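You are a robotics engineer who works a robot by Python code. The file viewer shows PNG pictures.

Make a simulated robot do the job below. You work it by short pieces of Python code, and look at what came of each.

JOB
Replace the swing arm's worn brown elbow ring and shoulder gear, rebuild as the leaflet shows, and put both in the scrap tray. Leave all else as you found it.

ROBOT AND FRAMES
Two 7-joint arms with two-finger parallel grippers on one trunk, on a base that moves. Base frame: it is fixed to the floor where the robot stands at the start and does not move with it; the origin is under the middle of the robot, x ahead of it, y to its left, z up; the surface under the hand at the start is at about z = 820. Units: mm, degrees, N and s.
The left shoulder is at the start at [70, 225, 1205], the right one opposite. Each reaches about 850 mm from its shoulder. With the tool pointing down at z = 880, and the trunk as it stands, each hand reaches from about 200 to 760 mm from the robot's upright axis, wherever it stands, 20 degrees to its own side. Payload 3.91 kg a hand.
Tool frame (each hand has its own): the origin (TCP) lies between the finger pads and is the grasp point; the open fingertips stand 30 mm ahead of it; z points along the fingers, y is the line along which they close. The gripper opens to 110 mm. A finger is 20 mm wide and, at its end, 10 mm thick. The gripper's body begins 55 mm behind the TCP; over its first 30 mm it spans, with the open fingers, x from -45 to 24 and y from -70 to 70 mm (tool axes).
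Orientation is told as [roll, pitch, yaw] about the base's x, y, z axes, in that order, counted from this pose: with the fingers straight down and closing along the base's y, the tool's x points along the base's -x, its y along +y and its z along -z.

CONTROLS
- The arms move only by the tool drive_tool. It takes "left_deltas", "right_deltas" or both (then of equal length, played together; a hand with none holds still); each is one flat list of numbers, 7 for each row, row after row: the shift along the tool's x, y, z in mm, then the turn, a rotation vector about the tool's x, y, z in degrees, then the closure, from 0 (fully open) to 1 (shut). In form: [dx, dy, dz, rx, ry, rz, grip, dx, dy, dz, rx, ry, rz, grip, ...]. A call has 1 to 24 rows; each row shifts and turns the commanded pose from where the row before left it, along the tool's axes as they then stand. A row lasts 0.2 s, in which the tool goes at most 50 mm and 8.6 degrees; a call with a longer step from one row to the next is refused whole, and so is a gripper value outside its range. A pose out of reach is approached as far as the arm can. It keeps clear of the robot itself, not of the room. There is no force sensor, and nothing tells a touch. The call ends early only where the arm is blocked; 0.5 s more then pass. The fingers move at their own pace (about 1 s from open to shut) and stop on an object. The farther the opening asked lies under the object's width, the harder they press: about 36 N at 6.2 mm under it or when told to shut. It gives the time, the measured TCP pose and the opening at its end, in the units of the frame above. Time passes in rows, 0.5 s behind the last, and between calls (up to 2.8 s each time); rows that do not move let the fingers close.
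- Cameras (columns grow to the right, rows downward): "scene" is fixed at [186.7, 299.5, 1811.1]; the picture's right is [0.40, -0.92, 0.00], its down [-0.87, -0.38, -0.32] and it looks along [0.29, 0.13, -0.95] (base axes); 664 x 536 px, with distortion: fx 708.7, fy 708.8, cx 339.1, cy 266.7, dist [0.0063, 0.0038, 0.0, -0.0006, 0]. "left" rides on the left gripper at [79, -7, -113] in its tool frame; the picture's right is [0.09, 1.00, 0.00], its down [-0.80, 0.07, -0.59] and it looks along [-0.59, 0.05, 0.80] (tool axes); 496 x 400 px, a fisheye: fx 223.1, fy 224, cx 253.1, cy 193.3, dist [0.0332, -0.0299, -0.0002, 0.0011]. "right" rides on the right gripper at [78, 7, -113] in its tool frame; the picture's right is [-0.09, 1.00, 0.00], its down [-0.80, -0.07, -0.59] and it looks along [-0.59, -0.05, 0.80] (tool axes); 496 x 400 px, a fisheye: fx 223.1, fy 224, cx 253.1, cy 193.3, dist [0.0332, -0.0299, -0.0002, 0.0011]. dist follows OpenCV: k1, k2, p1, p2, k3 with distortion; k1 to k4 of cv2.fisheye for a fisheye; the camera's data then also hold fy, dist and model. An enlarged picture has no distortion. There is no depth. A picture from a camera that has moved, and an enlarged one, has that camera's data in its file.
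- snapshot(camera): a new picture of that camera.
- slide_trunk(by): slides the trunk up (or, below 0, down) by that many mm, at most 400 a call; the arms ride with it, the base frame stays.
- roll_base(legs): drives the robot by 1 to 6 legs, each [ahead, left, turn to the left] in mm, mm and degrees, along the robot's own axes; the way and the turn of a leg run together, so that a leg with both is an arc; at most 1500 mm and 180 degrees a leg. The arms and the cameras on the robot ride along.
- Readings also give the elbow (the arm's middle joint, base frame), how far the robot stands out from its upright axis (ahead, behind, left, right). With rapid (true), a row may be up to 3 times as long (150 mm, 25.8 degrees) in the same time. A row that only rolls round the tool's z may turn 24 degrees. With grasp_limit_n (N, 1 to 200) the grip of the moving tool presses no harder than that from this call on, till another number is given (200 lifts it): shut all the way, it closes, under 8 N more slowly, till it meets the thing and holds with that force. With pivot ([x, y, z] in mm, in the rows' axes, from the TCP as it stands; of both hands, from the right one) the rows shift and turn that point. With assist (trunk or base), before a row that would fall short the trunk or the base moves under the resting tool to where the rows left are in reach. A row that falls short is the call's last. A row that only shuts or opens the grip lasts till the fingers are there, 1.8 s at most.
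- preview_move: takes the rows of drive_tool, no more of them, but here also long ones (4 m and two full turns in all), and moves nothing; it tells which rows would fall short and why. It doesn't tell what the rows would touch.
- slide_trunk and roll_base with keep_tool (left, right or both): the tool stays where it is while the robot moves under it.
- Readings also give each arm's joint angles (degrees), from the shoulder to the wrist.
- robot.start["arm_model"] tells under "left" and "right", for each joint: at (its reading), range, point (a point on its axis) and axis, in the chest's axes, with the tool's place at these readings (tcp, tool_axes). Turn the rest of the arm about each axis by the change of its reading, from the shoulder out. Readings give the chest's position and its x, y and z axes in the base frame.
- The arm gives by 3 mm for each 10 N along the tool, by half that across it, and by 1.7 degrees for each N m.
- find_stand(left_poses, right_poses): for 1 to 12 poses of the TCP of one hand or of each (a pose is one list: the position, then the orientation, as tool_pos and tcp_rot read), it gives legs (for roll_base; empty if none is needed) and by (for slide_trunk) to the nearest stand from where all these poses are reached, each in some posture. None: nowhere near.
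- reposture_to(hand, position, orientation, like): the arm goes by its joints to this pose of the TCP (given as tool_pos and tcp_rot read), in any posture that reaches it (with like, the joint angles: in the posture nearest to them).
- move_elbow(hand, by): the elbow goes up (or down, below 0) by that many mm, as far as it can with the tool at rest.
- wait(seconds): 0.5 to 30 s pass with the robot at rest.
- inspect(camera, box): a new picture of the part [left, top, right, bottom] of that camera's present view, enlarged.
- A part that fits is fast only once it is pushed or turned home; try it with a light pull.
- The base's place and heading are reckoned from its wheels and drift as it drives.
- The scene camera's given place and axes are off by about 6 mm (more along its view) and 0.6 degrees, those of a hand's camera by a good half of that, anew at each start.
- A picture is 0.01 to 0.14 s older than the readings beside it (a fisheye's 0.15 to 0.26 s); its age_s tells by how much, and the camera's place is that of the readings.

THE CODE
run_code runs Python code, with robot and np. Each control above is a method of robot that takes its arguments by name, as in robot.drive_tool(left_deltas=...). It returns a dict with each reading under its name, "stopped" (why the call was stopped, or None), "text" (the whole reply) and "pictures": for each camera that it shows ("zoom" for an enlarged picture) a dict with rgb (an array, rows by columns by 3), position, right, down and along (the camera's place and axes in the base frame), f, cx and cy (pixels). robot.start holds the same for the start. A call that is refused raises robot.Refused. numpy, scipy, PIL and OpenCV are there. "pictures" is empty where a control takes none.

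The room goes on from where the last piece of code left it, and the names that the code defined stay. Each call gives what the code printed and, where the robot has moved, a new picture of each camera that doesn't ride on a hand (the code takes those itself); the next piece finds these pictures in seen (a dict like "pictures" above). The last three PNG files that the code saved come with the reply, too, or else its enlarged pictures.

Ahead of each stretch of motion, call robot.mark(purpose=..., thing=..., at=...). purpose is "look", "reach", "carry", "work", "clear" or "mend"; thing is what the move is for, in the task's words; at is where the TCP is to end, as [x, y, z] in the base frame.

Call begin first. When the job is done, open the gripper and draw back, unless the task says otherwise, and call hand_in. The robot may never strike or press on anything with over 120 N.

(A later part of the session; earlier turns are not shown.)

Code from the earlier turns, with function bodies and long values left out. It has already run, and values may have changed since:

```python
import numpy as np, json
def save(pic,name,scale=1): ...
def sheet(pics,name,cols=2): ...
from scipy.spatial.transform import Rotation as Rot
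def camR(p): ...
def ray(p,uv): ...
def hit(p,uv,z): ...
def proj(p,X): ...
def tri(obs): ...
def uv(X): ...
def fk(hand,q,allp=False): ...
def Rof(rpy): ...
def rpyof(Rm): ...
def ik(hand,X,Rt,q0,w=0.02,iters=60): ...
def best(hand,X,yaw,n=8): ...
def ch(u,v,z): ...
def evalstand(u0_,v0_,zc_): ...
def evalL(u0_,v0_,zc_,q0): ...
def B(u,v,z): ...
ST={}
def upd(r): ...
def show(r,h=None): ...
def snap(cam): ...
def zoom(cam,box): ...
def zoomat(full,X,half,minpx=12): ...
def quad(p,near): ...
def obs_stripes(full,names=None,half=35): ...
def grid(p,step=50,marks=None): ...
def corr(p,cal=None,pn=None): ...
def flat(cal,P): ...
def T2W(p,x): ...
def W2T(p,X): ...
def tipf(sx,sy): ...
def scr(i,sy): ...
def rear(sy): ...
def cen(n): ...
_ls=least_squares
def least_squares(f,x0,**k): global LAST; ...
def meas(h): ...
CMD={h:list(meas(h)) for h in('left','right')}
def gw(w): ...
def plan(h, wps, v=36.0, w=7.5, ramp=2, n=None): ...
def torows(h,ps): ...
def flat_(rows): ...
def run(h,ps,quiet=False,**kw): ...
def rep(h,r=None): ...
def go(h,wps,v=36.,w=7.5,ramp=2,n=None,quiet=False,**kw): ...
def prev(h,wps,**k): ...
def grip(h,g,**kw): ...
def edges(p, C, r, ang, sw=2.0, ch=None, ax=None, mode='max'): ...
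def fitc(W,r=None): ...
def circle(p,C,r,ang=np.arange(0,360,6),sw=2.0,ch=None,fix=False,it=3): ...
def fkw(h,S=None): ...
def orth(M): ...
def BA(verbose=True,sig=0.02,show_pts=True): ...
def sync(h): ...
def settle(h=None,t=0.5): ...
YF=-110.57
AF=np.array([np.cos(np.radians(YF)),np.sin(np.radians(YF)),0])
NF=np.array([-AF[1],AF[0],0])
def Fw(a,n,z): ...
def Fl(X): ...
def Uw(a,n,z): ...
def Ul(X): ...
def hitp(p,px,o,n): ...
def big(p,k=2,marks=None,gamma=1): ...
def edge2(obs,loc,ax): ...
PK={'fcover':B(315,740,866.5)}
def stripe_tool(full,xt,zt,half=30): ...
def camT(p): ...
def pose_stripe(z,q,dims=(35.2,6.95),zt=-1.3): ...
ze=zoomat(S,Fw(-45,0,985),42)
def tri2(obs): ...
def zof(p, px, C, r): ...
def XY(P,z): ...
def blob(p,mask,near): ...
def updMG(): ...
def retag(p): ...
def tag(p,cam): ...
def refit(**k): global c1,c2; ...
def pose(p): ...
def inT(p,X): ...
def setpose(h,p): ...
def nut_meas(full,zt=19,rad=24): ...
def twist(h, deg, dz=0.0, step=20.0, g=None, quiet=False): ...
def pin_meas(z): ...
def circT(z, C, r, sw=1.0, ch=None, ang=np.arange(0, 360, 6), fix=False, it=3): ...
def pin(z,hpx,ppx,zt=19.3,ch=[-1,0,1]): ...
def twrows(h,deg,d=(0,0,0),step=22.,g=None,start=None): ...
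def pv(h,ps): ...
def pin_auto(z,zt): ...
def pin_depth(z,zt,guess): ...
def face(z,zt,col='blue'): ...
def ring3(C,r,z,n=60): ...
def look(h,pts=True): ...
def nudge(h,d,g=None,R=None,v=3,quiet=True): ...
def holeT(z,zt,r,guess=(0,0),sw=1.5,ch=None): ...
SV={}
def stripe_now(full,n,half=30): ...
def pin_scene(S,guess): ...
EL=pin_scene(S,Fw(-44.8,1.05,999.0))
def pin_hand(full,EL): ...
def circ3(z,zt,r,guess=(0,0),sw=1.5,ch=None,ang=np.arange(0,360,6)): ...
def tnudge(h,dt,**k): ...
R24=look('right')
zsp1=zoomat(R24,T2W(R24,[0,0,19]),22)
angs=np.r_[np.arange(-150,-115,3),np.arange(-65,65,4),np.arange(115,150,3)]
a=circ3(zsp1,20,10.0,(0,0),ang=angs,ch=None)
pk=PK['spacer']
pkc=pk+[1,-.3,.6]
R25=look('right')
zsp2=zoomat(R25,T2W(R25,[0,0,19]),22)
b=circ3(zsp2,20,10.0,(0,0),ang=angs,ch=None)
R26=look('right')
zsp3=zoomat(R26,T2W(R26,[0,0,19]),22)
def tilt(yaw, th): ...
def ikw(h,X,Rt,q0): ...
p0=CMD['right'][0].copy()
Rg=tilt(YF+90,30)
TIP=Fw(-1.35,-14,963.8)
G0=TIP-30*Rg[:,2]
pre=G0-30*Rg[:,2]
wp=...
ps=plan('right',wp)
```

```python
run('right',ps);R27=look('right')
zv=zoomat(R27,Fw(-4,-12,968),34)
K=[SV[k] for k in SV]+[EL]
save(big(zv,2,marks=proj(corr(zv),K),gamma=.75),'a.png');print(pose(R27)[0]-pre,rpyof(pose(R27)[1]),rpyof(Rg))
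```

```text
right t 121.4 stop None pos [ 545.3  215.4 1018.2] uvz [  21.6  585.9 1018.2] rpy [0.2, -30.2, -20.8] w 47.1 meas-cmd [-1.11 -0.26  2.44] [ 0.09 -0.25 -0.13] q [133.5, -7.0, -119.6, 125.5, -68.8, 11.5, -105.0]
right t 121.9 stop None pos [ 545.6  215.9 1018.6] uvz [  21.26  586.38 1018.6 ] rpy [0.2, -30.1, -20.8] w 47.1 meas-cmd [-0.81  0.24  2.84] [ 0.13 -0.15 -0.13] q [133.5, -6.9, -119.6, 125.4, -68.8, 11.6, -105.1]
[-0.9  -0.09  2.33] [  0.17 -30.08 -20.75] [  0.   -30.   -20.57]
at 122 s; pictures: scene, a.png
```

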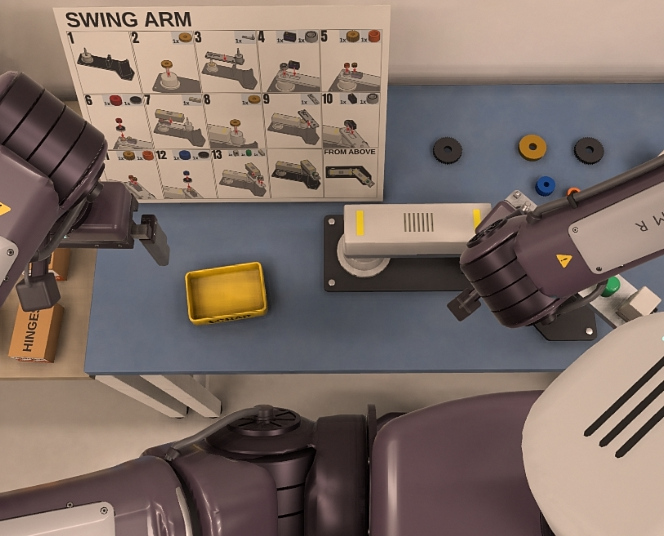

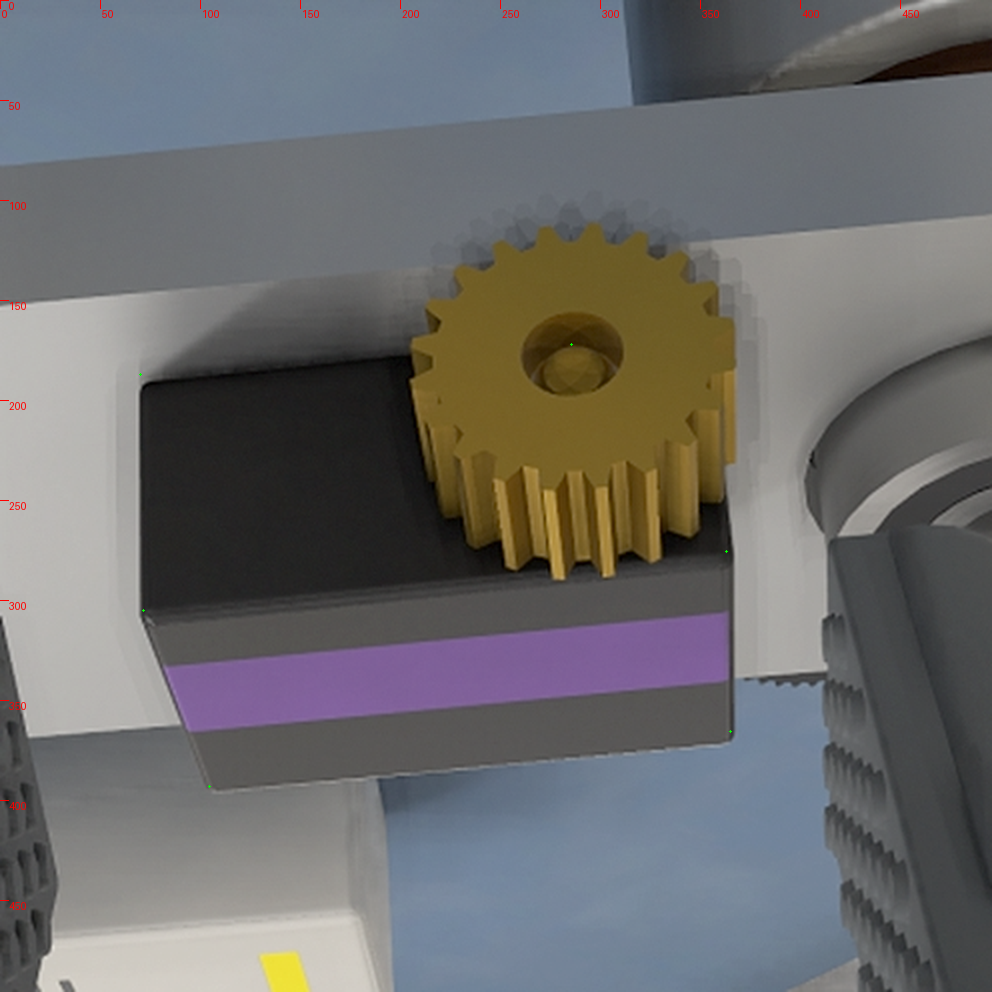

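```python
setpose('right',R27)
go('right',[dict(p=G0+[0,0,.5],R=Rg)],v=9);grip('right',1.0);R28=look('right')
zv1=zoomat(R28,T2W(R28,[0,0,32]),34)
SVgrip=pose(R28);setpose('right',R28)
go('right',[dict(p=CMD['right'][0]+[0,0,14])],v=6);R29=look('right')
zv2=zoomat(R29,T2W(R29,[0,0,32]),34)
sheet([big(zv1,2,gamma=.75),big(zv2,2,gamma=.75)],'a.png')
```

```text
right t 123.5 stop None pos [562.  210.  989.8] uvz [ 33.25 599.03 989.8 ] rpy [-0.2, -29.9, -20.5] w 47.1 meas-cmd [ 1.55 -0.39 -0.48] [-0.13  0.15 -0.03] q [129.6, -7.6, -125.1, 123.6, -66.4, 6.9, -106.5]
right t 124.6 stop None pos [561.5 210.1 990.1] uvz [ 32.96 598.61 990.1 ] rpy [-0.3, -30.4, -20.4] w 38.8 meas-cmd [ 1.05 -0.29 -0.18] [-0.38 -0.28  0.02] q [129.6, -8.1, -125.0, 123.5, -66.8, 6.9, -106.2]
right t 125.1 stop None pos [561.6 209.9 990.2] uvz [ 33.18 598.62 990.2 ] rpy [-0.1, -30.1, -20.6] w 38.8 meas-cmd [ 1.15 -0.49 -0.08] [-0.12 -0.06 -0.08] q [129.7, -7.7, -125.0, 123.7, -66.5, 6.7, -106.3]
right t 126.5 stop None pos [ 561.6  209.6 1003.4] uvz [  33.45  598.5  1003.4 ] rpy [0.0, -30.1, -20.6] w 38.8 meas-cmd [-0.07 -0.22 -0.67] [ 0.05 -0.01 -0.03] q [131.5, -6.2, -123.5, 124.5, -67.2, 8.4, -107.1]
right t 127.0 stop None pos [ 561.6  209.7 1003.7] uvz [  33.36  598.54 1003.7 ] rpy [0.0, -30.1, -20.6] w 38.8 meas-cmd [-0.07 -0.12 -0.37] [ 0.05 -0.01 -0.03] q [131.6, -6.2, -123.5, 124.5, -67.3, 8.4, -107.1]
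at 127 s; pictures: scene, a.png
```

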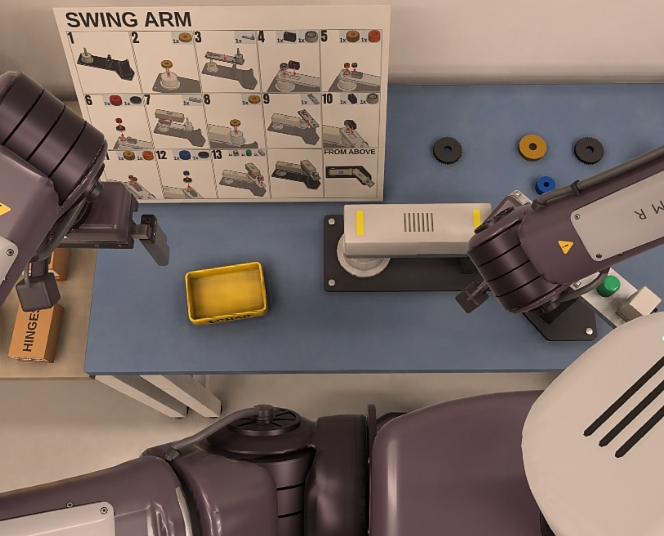

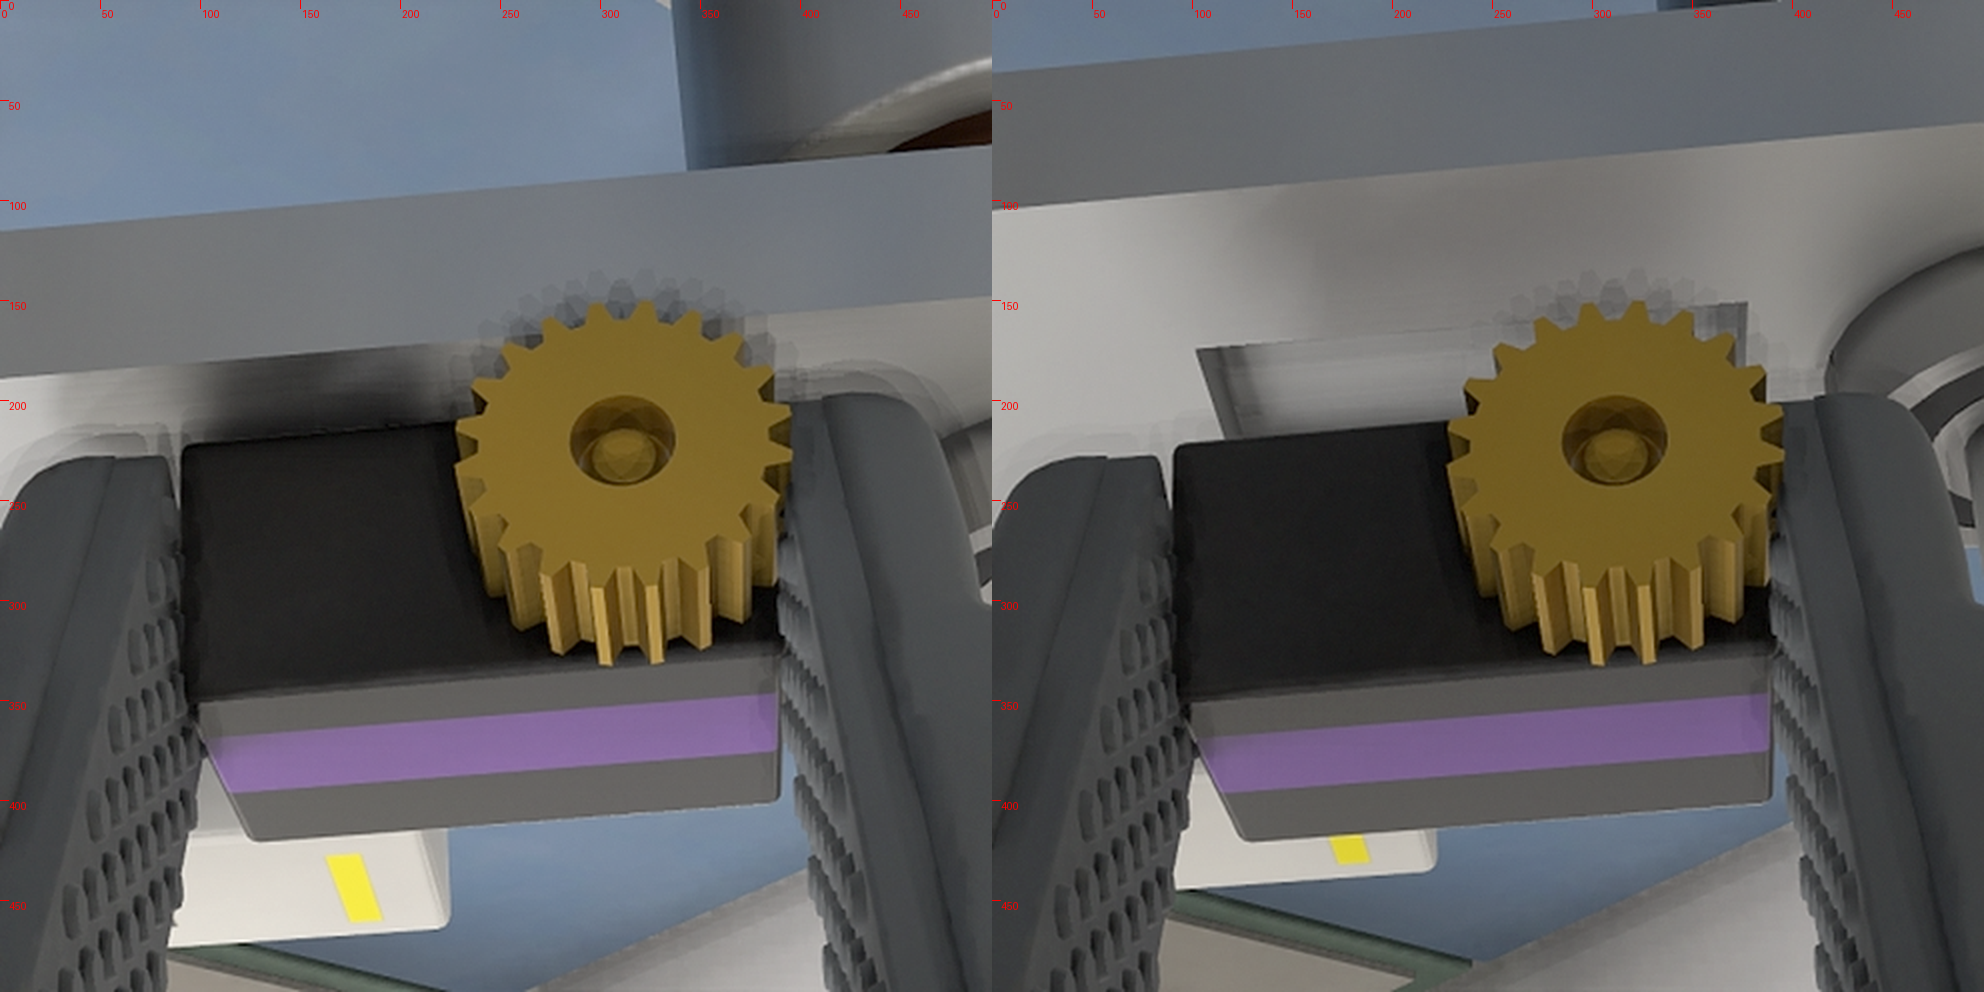

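```python
svc=(Fw(-1.35,-6.1,965.7)-SVgrip[0])@SVgrip[1];print('servo centre in tool',svc)
setpose('right',R29);c0=CMD['right'][0]+CMD['right'][1]@svc
tgt=Fw(-1.6,0.8,973)
robot.mark(purpose='mend',thing='forearm servo back into its pocket',at=(tgt-tilt(YF+90,-60)@svc).round().tolist())
N=15;k=np.arange(N)+.5;s=np.minimum(1,np.minimum(k,N-k)/2);s=np.cumsum(s)/s.sum()
ps=[]
for x in s:
    R_=tilt(YF+90,30-90*x);c=c0+(tgt-c0)*x+np.array([0,0,7*np.sin(np.pi*x)+2*x]);ps.append((c-R_@svc,R_,1.0))
ps.append((ps[-1][0]-[0,0,2],ps[-1][1],1.0))
pv('right',ps);run('right',ps);R30=look('right');S=snap('scene');L10=snap('left')
zv3=zoomat(R30,Fw(-1.6,2,965),34);zs4=zoomat(S,Fw(-8,-2,965),36);zl4=zoomat(L10,Fw(-3,-2,968),24)
sheet([big(zv3,2,gamma=.75),big(zl4,2,gamma=.75)],'a.png');save(big(zs4,2,gamma=.75),'b.png')
```

```text
servo centre in tool [-6.42  0.13 31.89]
every row is in reach
right t 130.7 stop None pos [612.  193.  994.3] uvz [ 68.89 638.   994.3 ] rpy [-0.4, 59.9, -20.9] w 38.8 meas-cmd [ 0.75  1.54 -0.21] [-0.22 -0.02  0.02] q [105.9, 36.1, -133.3, 90.6, -36.8, 71.1, -157.9]
right t 131.2 stop None pos [611.9 193.  994.2] uvz [ 68.85 637.91 994.2 ] rpy [-0.5, 59.9, -21.0] w 38.8 meas-cmd [ 0.65  1.54 -0.31] [-0.27 -0.    0.  ] q [105.9, 36.1, -133.3, 90.7, -36.8, 71.1, -157.9]
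at 131 s; pictures: scene, a.png, b.png
```

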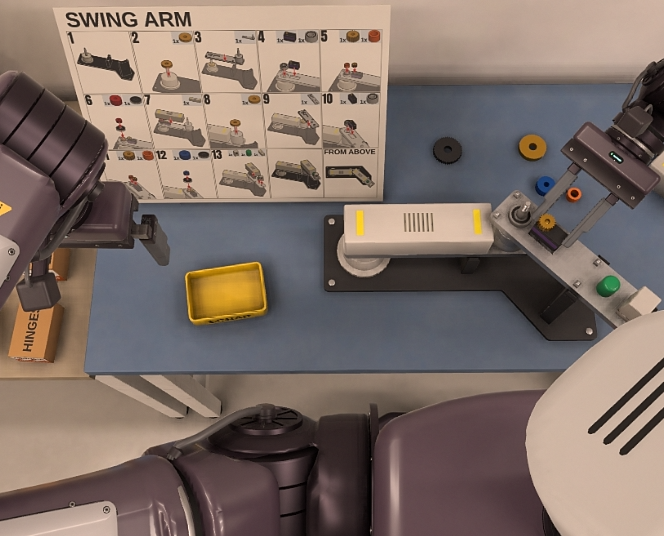

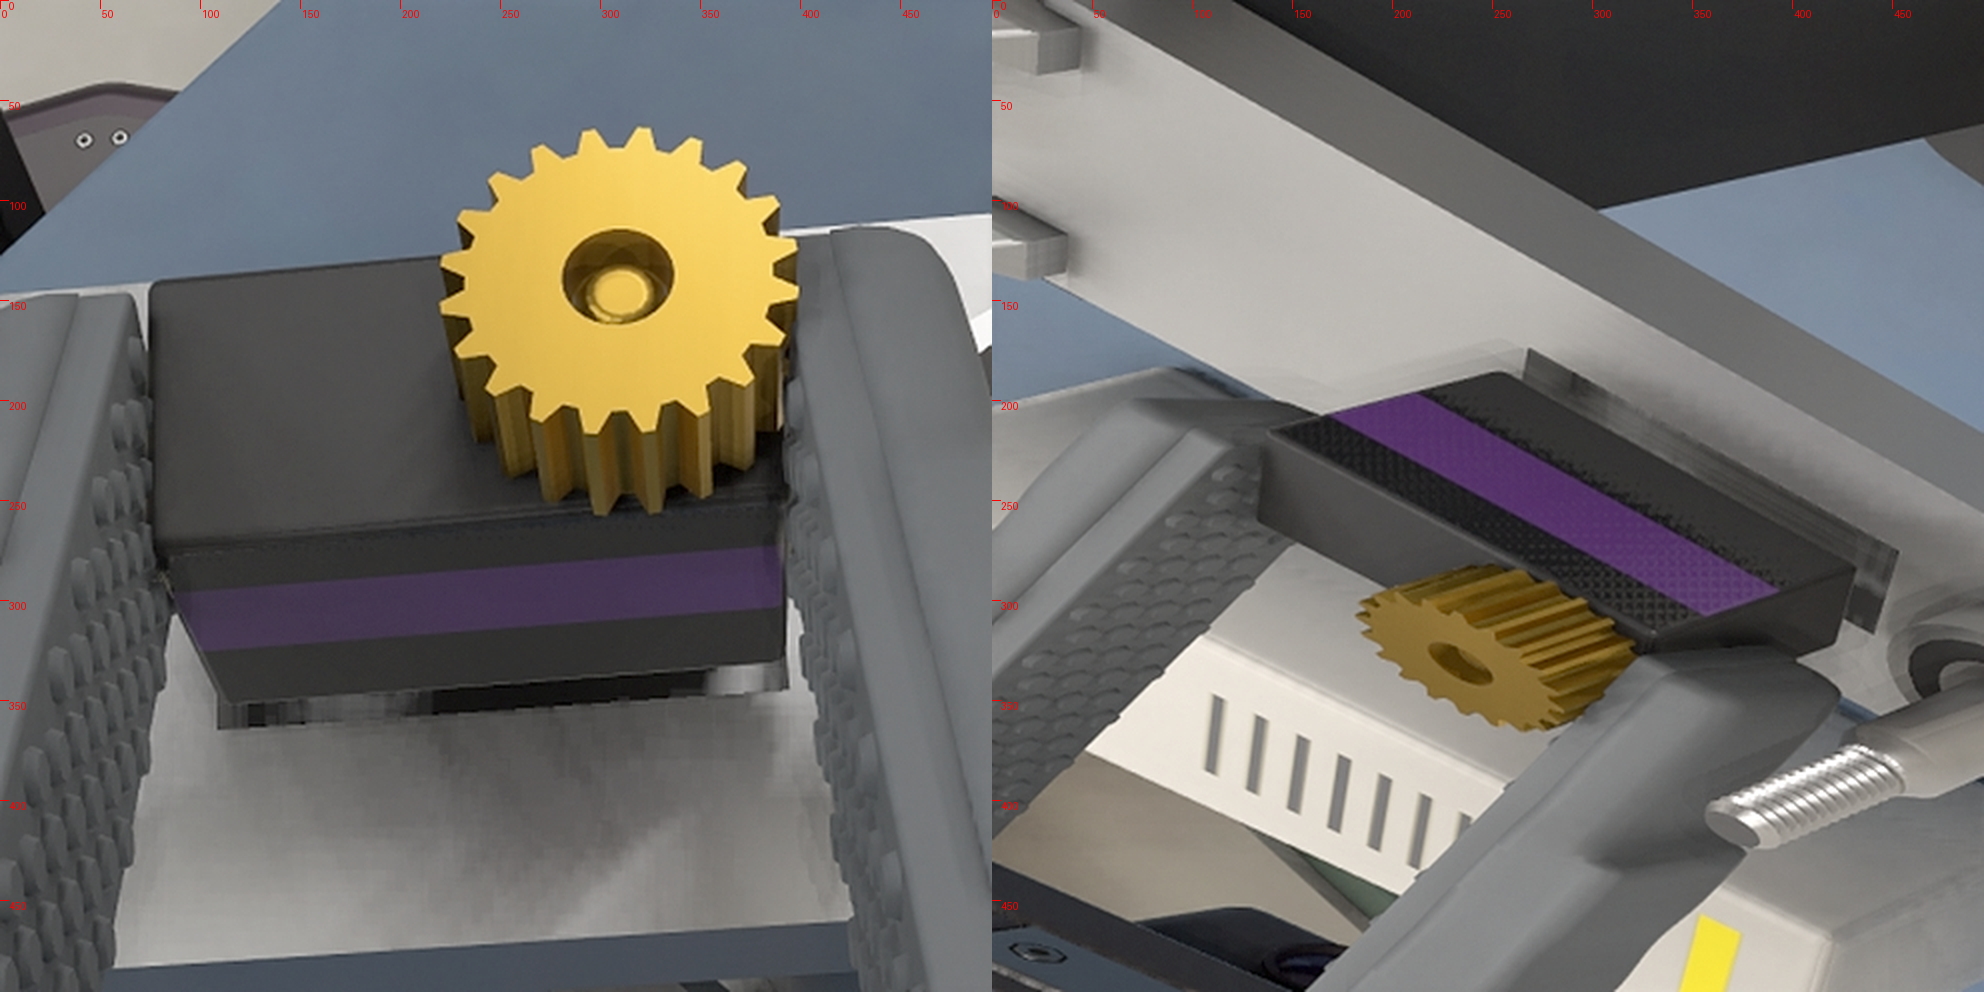

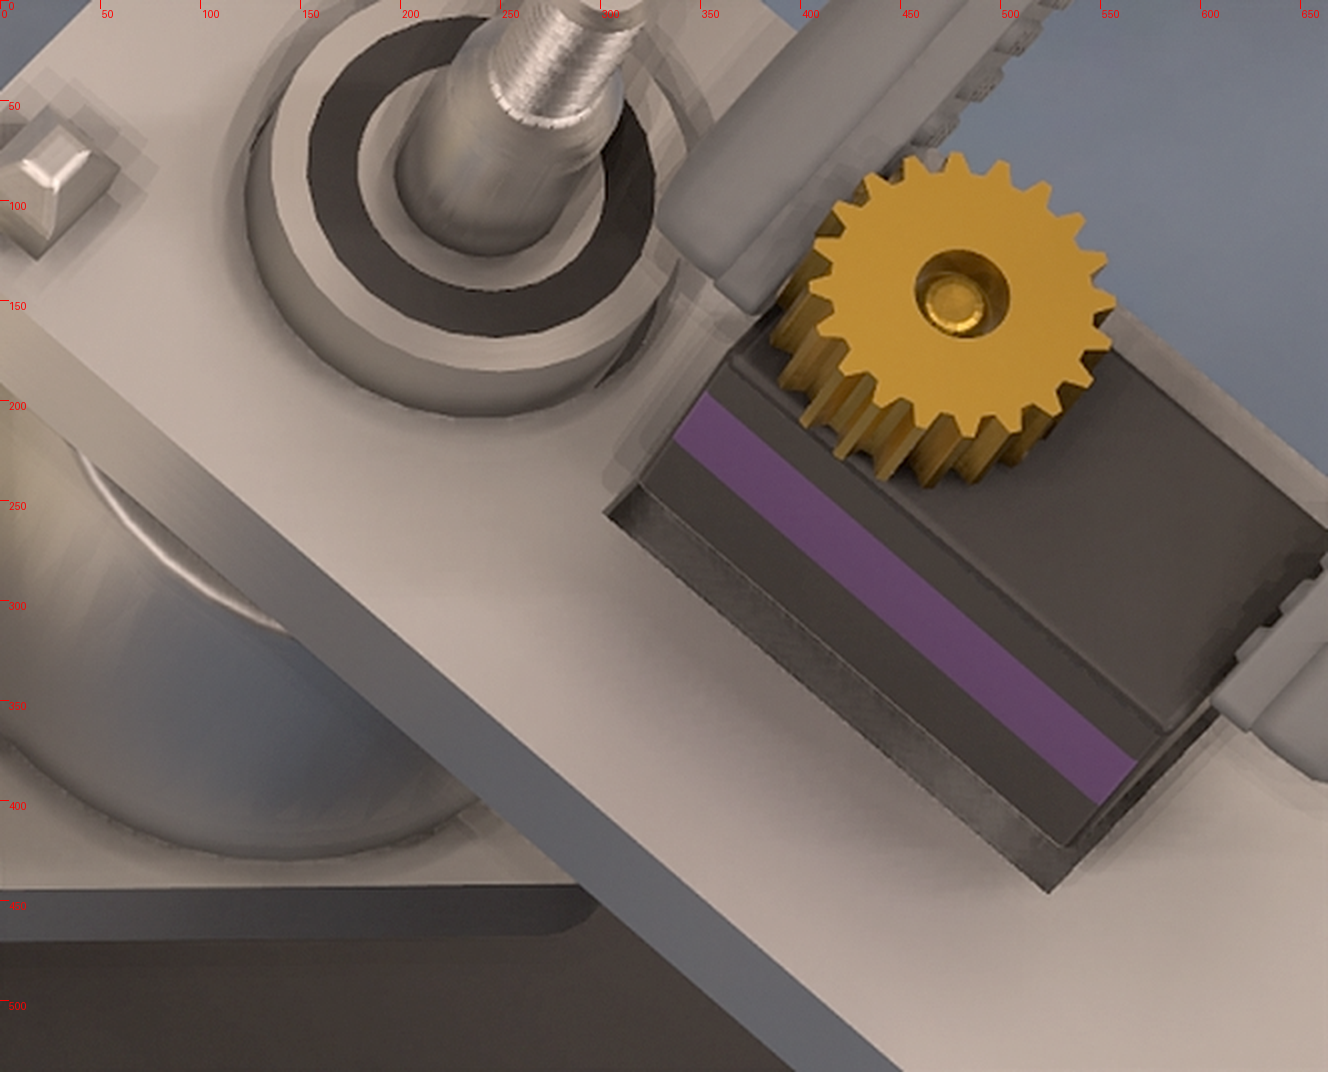

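```python
def fit_servo(obsP,obsS,x0=None):
    pics=list({id(o[0]):o[0] for o in obsP+obsS if o[0]['cam']!='scene'}.values())
    def model(x):
        M=np.array([AF,NF,[0,0,1.]]).T
        Rs=M@Rot.from_rotvec(np.radians(x[3:6])).as_matrix();Rp=M@Rot.from_rotvec([0,0,np.radians(x[8])]).as_matrix()
        sv=lambda s: Fw(*x[:3])+Rs@(np.array([-x[12],0,x[11]/2+x[13]]) if s=='pin' else np.array(s)*[20,10,x[11]/2])
        pk=lambda s: Fw(x[6],x[7],955.5)+Rp@(np.array([s[0]*x[9],s[1]*x[10],0]))
        return sv,pk
    def res(x):
        sv,pk=model(x);r=[]
        for obs,f,w in((obsP,pk,1/.1),(obsS,sv,1/.2)):
            for p,s,px in obs:
                q=corr(p);o=q['position'].copy()
                for i,pp in enumerate(pics):
                    if pp is p:o=o+x[14+3*i:17+3*i]
                r+=list(w*np.cross(f(s)-o,ray(q,px)[0]))
        return np.r_[r,x[14:]/1.5,(x[9]-20.5)/.3,(x[10]-10.5)/.3,(x[11]-25)/1,(x[12]-10)/1,(x[13]-10.5)/1]
    x=np.r_[-1.6,.8,973,0,0,0,-1.6,.8,0,20.5,10.5,25,10,10.5,np.zeros(3*len(pics))]
    s=_ls(res,x,loss='soft_l1');x=s.x
    print('servo',x[:3],'rot',x[3:6],'pocket',x[6:9],'dims',x[9:14],'cams',x[14:],'rms',np.sqrt(np.mean(s.fun**2)))
    sv,pk=model(x);b=Fl(sv((0,0,-1)));print('bottom centre - pocket',b-[x[6],x[7],955.5]);return x,b
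oP=[(zs4,(-1,-1),(302,256.5)),(zs4,(1,-1),(524.5,446.5)),(zl4,(1,-1),(268,174)),(zl4,(-1,-1),(453,275.5)),(zl4,(-1,1),(440.5,317)),(zv3,(1,1),(109,365)),(zv3,(-1,1),(395,344.5))]
oS=[(zs4,(-1,-1,-1),(318.5,241.5)),(zs4,(1,-1,-1),(532,425)),(zs4,(1,-1,1),(581,365)),(zs4,(-1,-1,1),(366,178)),(zs4,'pin',(481,146.5)),
(zl4,(1,-1,-1),(251.5,185)),(zl4,(-1,-1,-1),(431.5,284.5)),(zl4,(-1,1,-1),(422.5,323)),(zl4,(1,-1,1),(136.5,216)),(zl4,(1,1,1),(133,260)),(zl4,'pin',(233.5,331)),
(zv3,(1,1,-1),(115,351.5)),(zv3,(-1,1,-1),(393,330)),(zv3,(1,-1,1),(74,141)),(zv3,(1,1,1),(78,276)),(zv3,'pin',(309,138))]
x,b=fit_servo(oP,oS)
```

```text
servo [ -2.51   1.51 972.3 ] rot [-0.78  0.46  0.13] pocket [-1.98  0.98 -0.17] dims [20.56 10.46 23.79 10.08 10.6 ] cams [-0.47  1.67  0.36  0.32  0.12  0.36] rms 0.988179726194693
bottom centre - pocket [-0.62  0.36  4.91]
at 131 s; pictures: none, as the robot has not moved
```

```python
MF=np.array([AF,NF,[0,0,1.]]).T
dR=Rot.from_rotvec(MF@np.radians([0.78,-0.46,-0.3])).as_matrix()
piv=CMD['right'][0]+(Fw(*b)-pose(R30)[0])
p1=piv+dR@(CMD['right'][0]-piv)+0.62*AF-0.36*NF;R1_=dR@CMD['right'][1]
go('right',[dict(p=p1-[0,0,2],R=R1_,v=1.5),dict(p=p1-[0,0,8.5],v=1.5)],ramp=1);R31=look('right');S=snap('scene');L10=snap('left')
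zv3=zoomat(R31,Fw(-1.6,2,965),34);zs4=zoomat(S,Fw(-8,-2,965),36);zl4=zoomat(L10,Fw(-3,-2,968),24)
sheet([big(zv3,2,gamma=.75),big(zl4,2,gamma=.75)],'a.png');save(big(zs4,2,gamma=.75),'b.png')
```

```text
right t 132.6 stop None pos [610.7 191.6 987. ] uvz [ 69.65 636.25 987.  ] rpy [-1.0, 59.8, -21.4] w 38.8 meas-cmd [0.39 0.29 0.66] [0.16 0.56 0.33] q [105.3, 35.6, -133.6, 90.3, -36.5, 70.6, -158.1]
right t 133.1 stop None pos [610.7 191.6 986.9] uvz [ 69.65 636.25 986.9 ] rpy [-0.8, 59.7, -21.3] w 38.8 meas-cmd [0.39 0.29 0.56] [0.22 0.43 0.26] q [105.2, 35.7, -133.6, 90.3, -36.4, 70.6, -158.1]
at 133 s; pictures: scene, a.png, b.png
```

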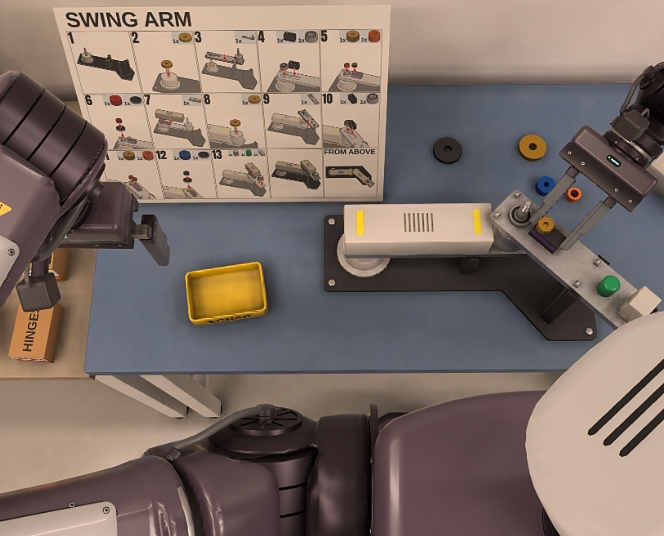

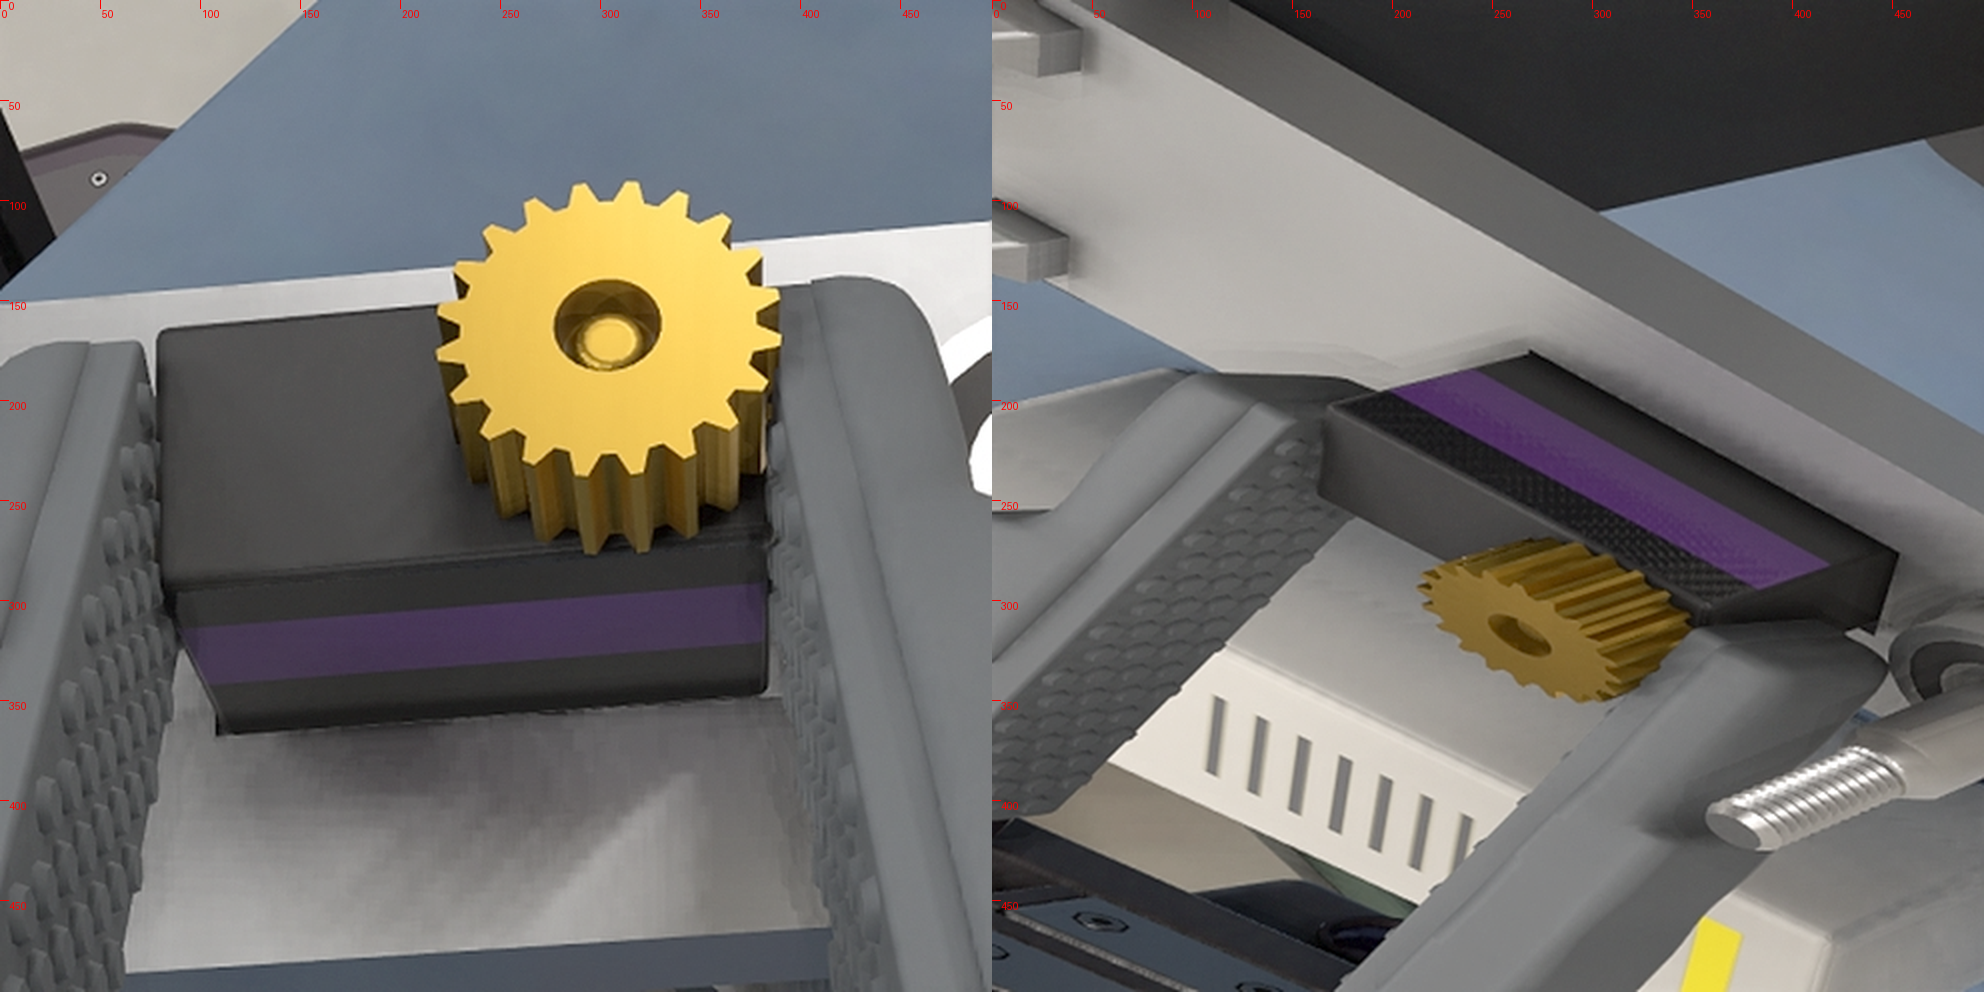

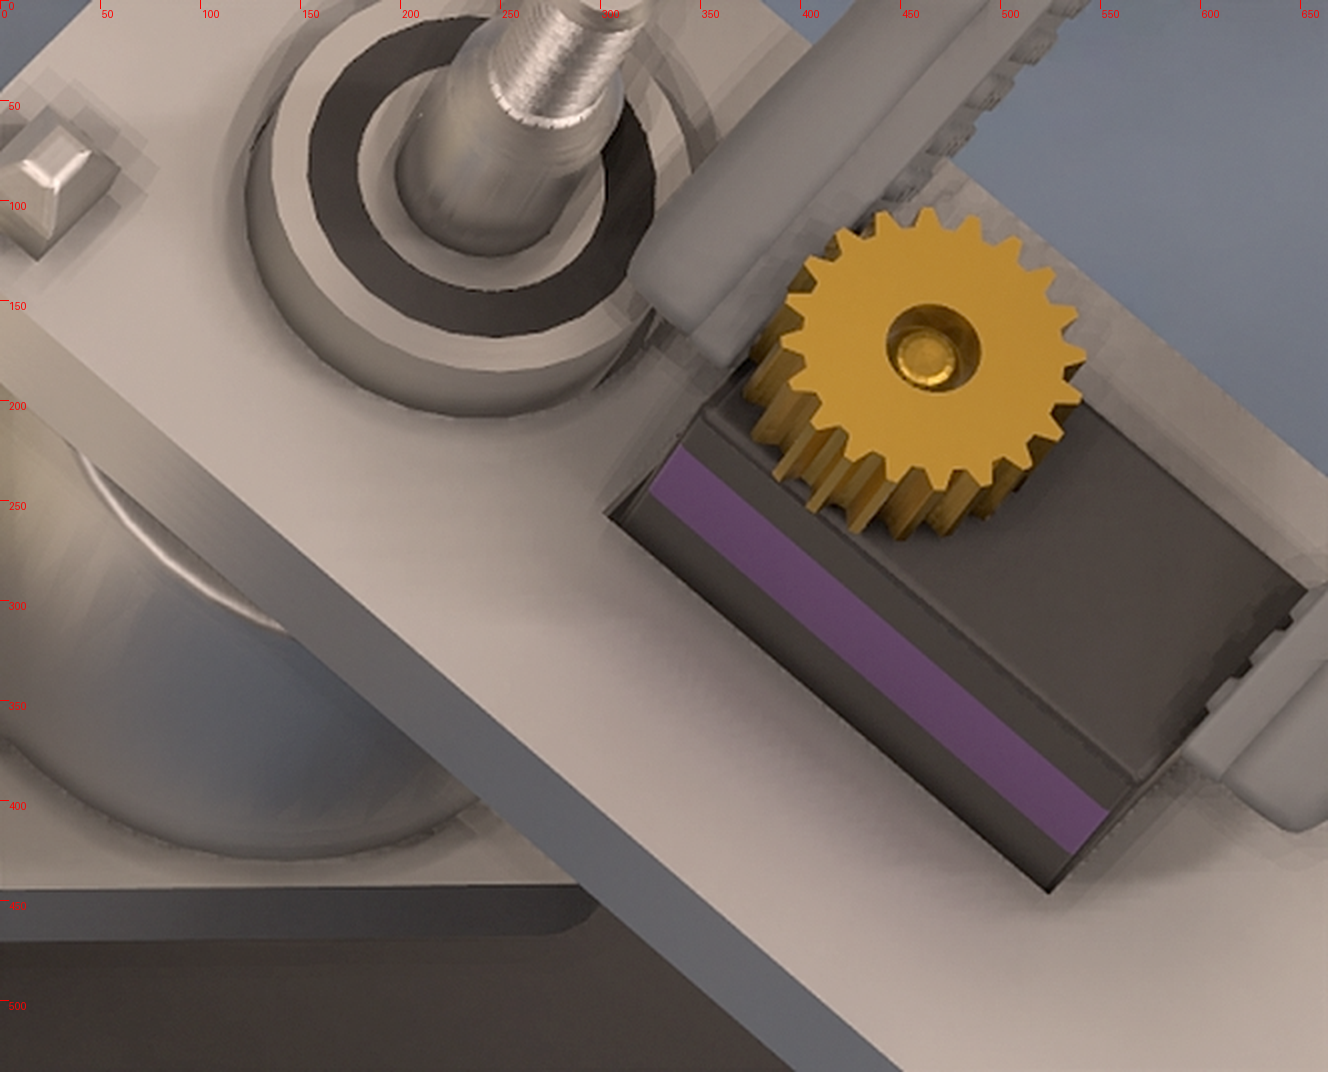

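```python
oP=[(zs4,(-1,-1),(302,256.5)),(zs4,(1,-1),(524.5,446.5)),(zl4,(1,-1),(268.5,175)),(zl4,(-1,-1),(453,276.5)),(zl4,(-1,1),(441,317.5)),(zv3,(1,1),(108,368))]
oS=[(zs4,(1,-1,1),(567.5,391)),(zs4,(-1,-1,1),(352,205)),(zs4,'pin',(467,174)),(zl4,(1,-1,1),(167.5,203.5)),(zl4,(1,1,1),(162.5,246.5)),(zl4,'pin',(263.5,317.5)),
(zv3,(1,1,-1),(113,366)),(zv3,(-1,1,-1),(384,346)),(zv3,(1,-1,1),(78.5,165)),(zv3,(1,1,1),(81,295.5)),(zv3,'pin',(304,162.5))]
x,b=fit_servo(oP,oS)
print('pinion in tool now/before',hit(camT(zv3),(304,162.5),20),hit(camT(zv2),(311.5,220),20))
print('pinion at first (scene, at a=-12,n=0)',[Fl(hit(corr(ze),(571.5,392),zz_)) for zz_ in(983,984,985,986)])
```

```text
servo [ -1.66   0.18 965.04] rot [-1.43 -0.13  0.  ] pocket [-1.99  0.92 -0.13] dims [20.52 10.39 24.31 10.03 10.78] cams [-0.31  1.08 -0.12  0.48  0.4   0.42] rms 0.8867327057460779
bottom centre - pocket [ 0.36 -1.05 -2.61]
pinion in tool now/before [12.83 10.27 20.  ] [12.8 10.3 20. ]
pinion at first (scene, at a=-12,n=0) [array([-12.07,   1.1 , 983.  ]), array([-12.01,   0.6 , 984.  ]), array([-11.94,   0.1 , 985.  ]), array([-11.88,  -0.4 , 986.  ])]
at 133 s; pictures: none, as the robot has not moved
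```

```python
dR=Rot.from_rotvec(MF@np.radians([1.0,0,0])).as_matrix()
piv=CMD['right'][0]+(Fw(*b)-pose(R31)[0])
p1=piv+dR@(CMD['right'][0]-piv)-0.25*AF+0.8*NF;R1_=dR@CMD['right'][1]
go('right',[dict(p=p1,R=R1_,v=1),dict(p=p1-[0,0,5],v=1.5)],ramp=1);R32=look('right');S=snap('scene');L10=snap('left')
zv3=zoomat(R32,Fw(-1.6,2,965),34);zs4=zoomat(S,Fw(-8,-2,965),36);zl4=zoomat(L10,Fw(-3,-2,968),24)
sheet([big(zv3,2,gamma=.75),big(zl4,2,gamma=.75)],'a.png');save(big(zs4,2,gamma=.75),'b.png')
```

```text
right t 134.4 stop None pos [610.6 191.6 986.7] uvz [ 69.61 636.16 986.7 ] rpy [0.5, 59.0, -20.2] w 38.8 meas-cmd [0.02 0.13 4.94] [0.94 0.48 0.25] q [105.3, 35.8, -133.6, 90.4, -36.2, 69.9, -158.3]
right t 134.9 stop None pos [610.6 191.6 986.6] uvz [ 69.61 636.16 986.6 ] rpy [0.6, 59.1, -20.0] w 38.8 meas-cmd [0.02 0.13 4.84] [1.02 0.56 0.37] q [105.3, 35.7, -133.6, 90.3, -36.1, 70.0, -158.4]
at 135 s; pictures: scene, a.png, b.png
```

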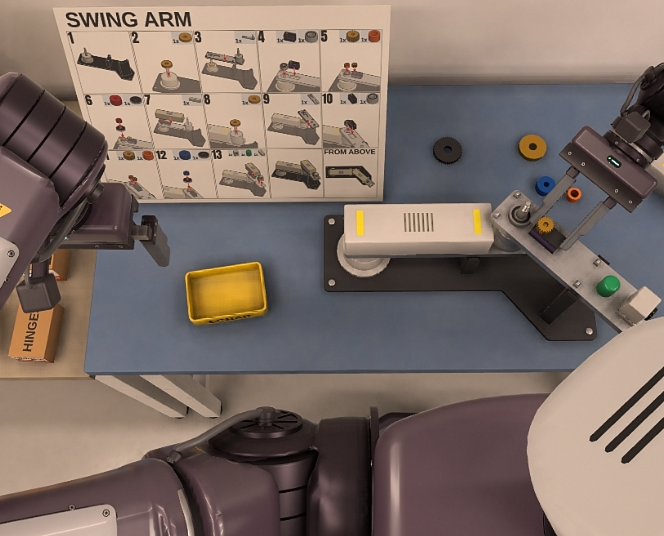

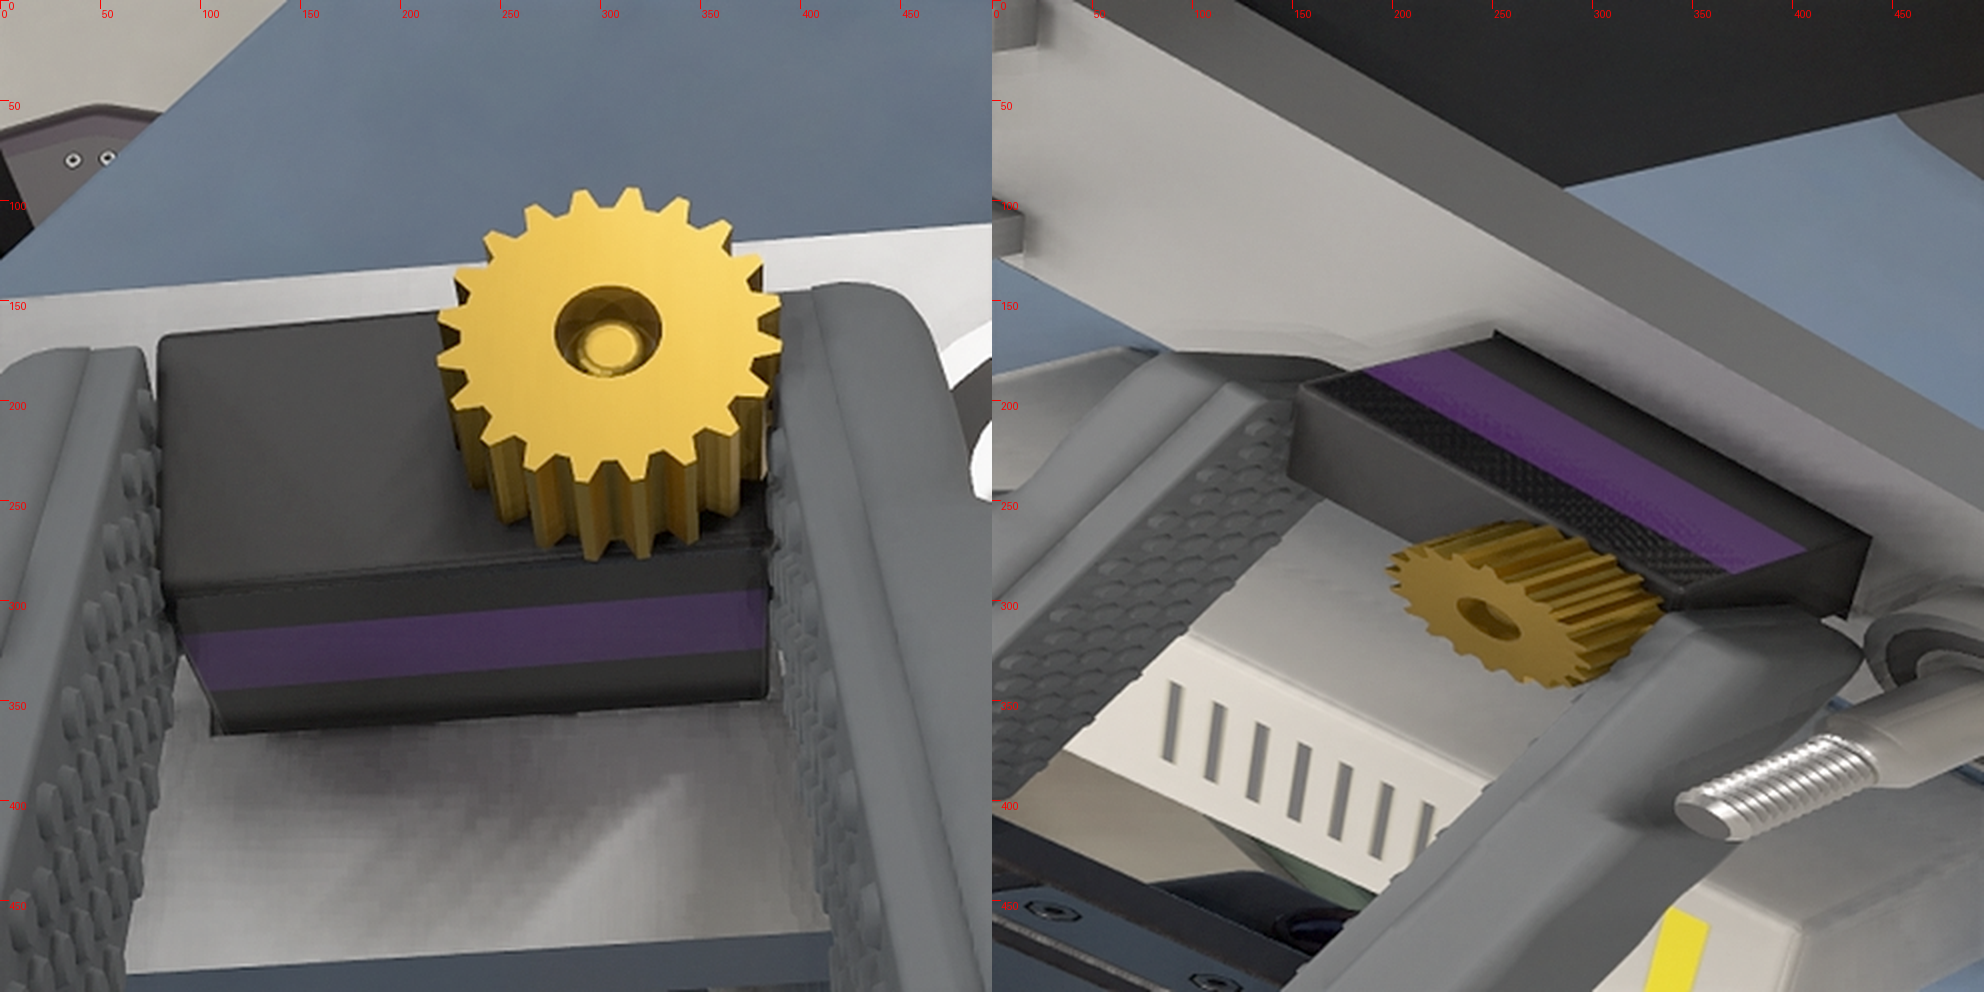

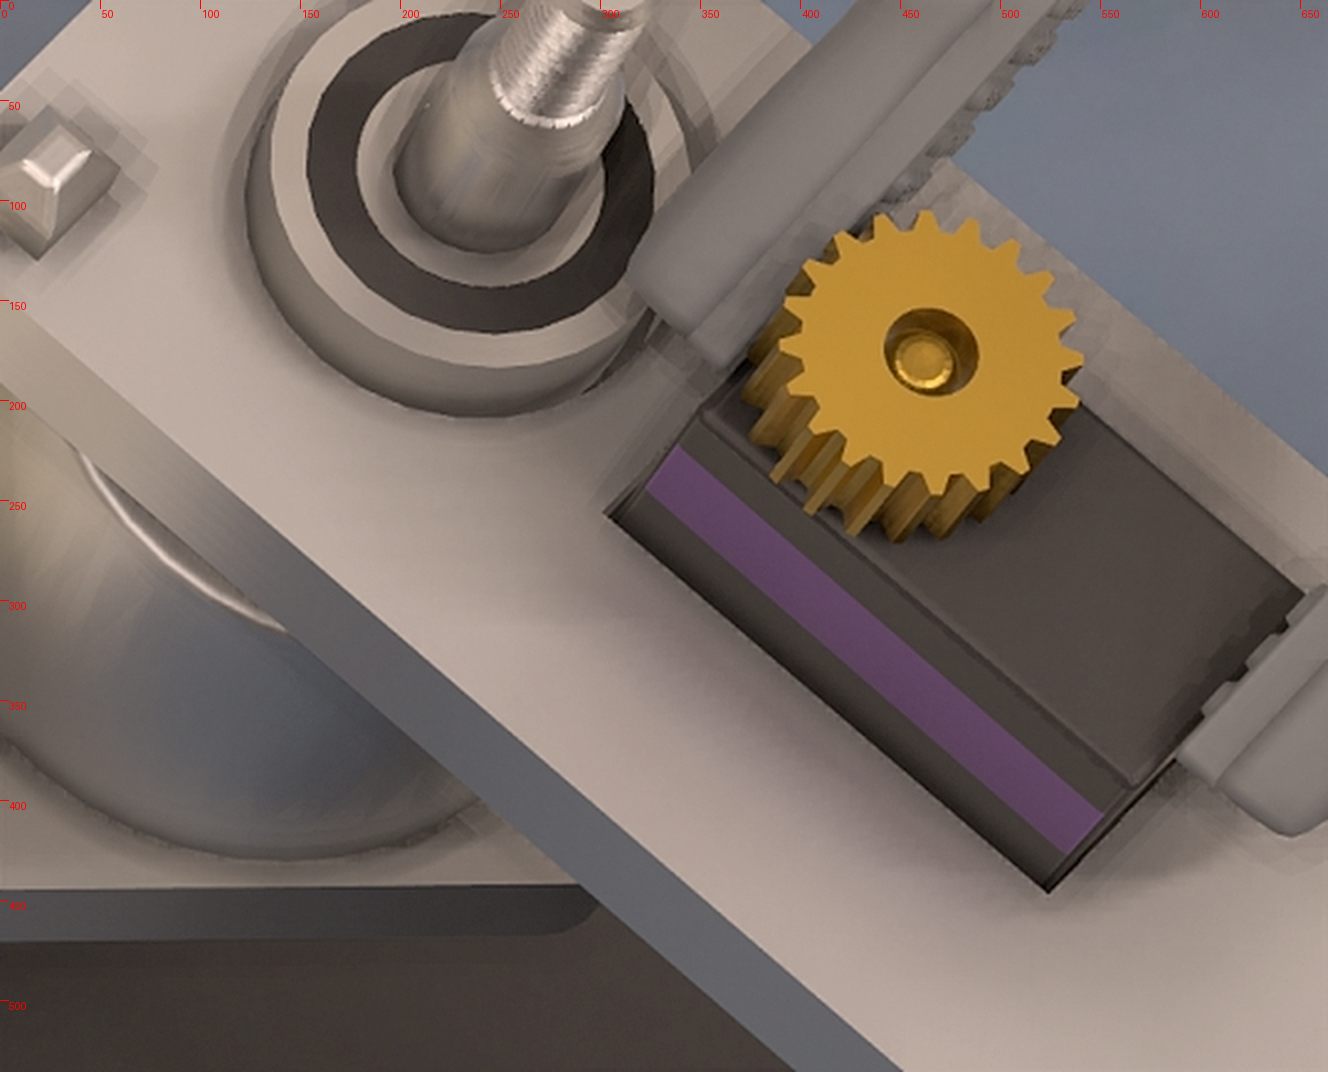

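```python
p,Rm=CMD['right']
go('right',[dict(p=p+[0,0,5.8],v=3)],ramp=1,quiet=True)
grip('right',gw(46));R33=look('right');S=snap('scene');L10=snap('left')
zv3=zoomat(R33,Fw(-1.6,2,965),34);zs4=zoomat(S,Fw(-8,-2,965),36);zl4=zoomat(L10,Fw(-3,-2,968),24)
sheet([big(zv3,2,gamma=.75),big(zl4,2,gamma=.75)],'a.png');save(big(zs4,2,gamma=.75),'b.png')
```

```text
right t 136.5 stop None pos [609.8 191.3 989. ] uvz [ 69.56 635.3  989.  ] rpy [-0.9, 58.8, -21.4] w 45.2 meas-cmd [-0.78 -0.17  1.44] [0.19 0.55 0.25] q [105.9, 35.6, -133.8, 90.9, -36.7, 69.7, -157.9]
right t 137.0 stop None pos [609.8 191.3 989. ] uvz [ 69.56 635.3  989.  ] rpy [-0.9, 58.8, -21.4] w 45.2 meas-cmd [-0.78 -0.17  1.44] [0.19 0.55 0.25] q [105.9, 35.6, -133.8, 90.8, -36.7, 69.8, -157.9]
at 137 s; pictures: scene, a.png, b.png
```

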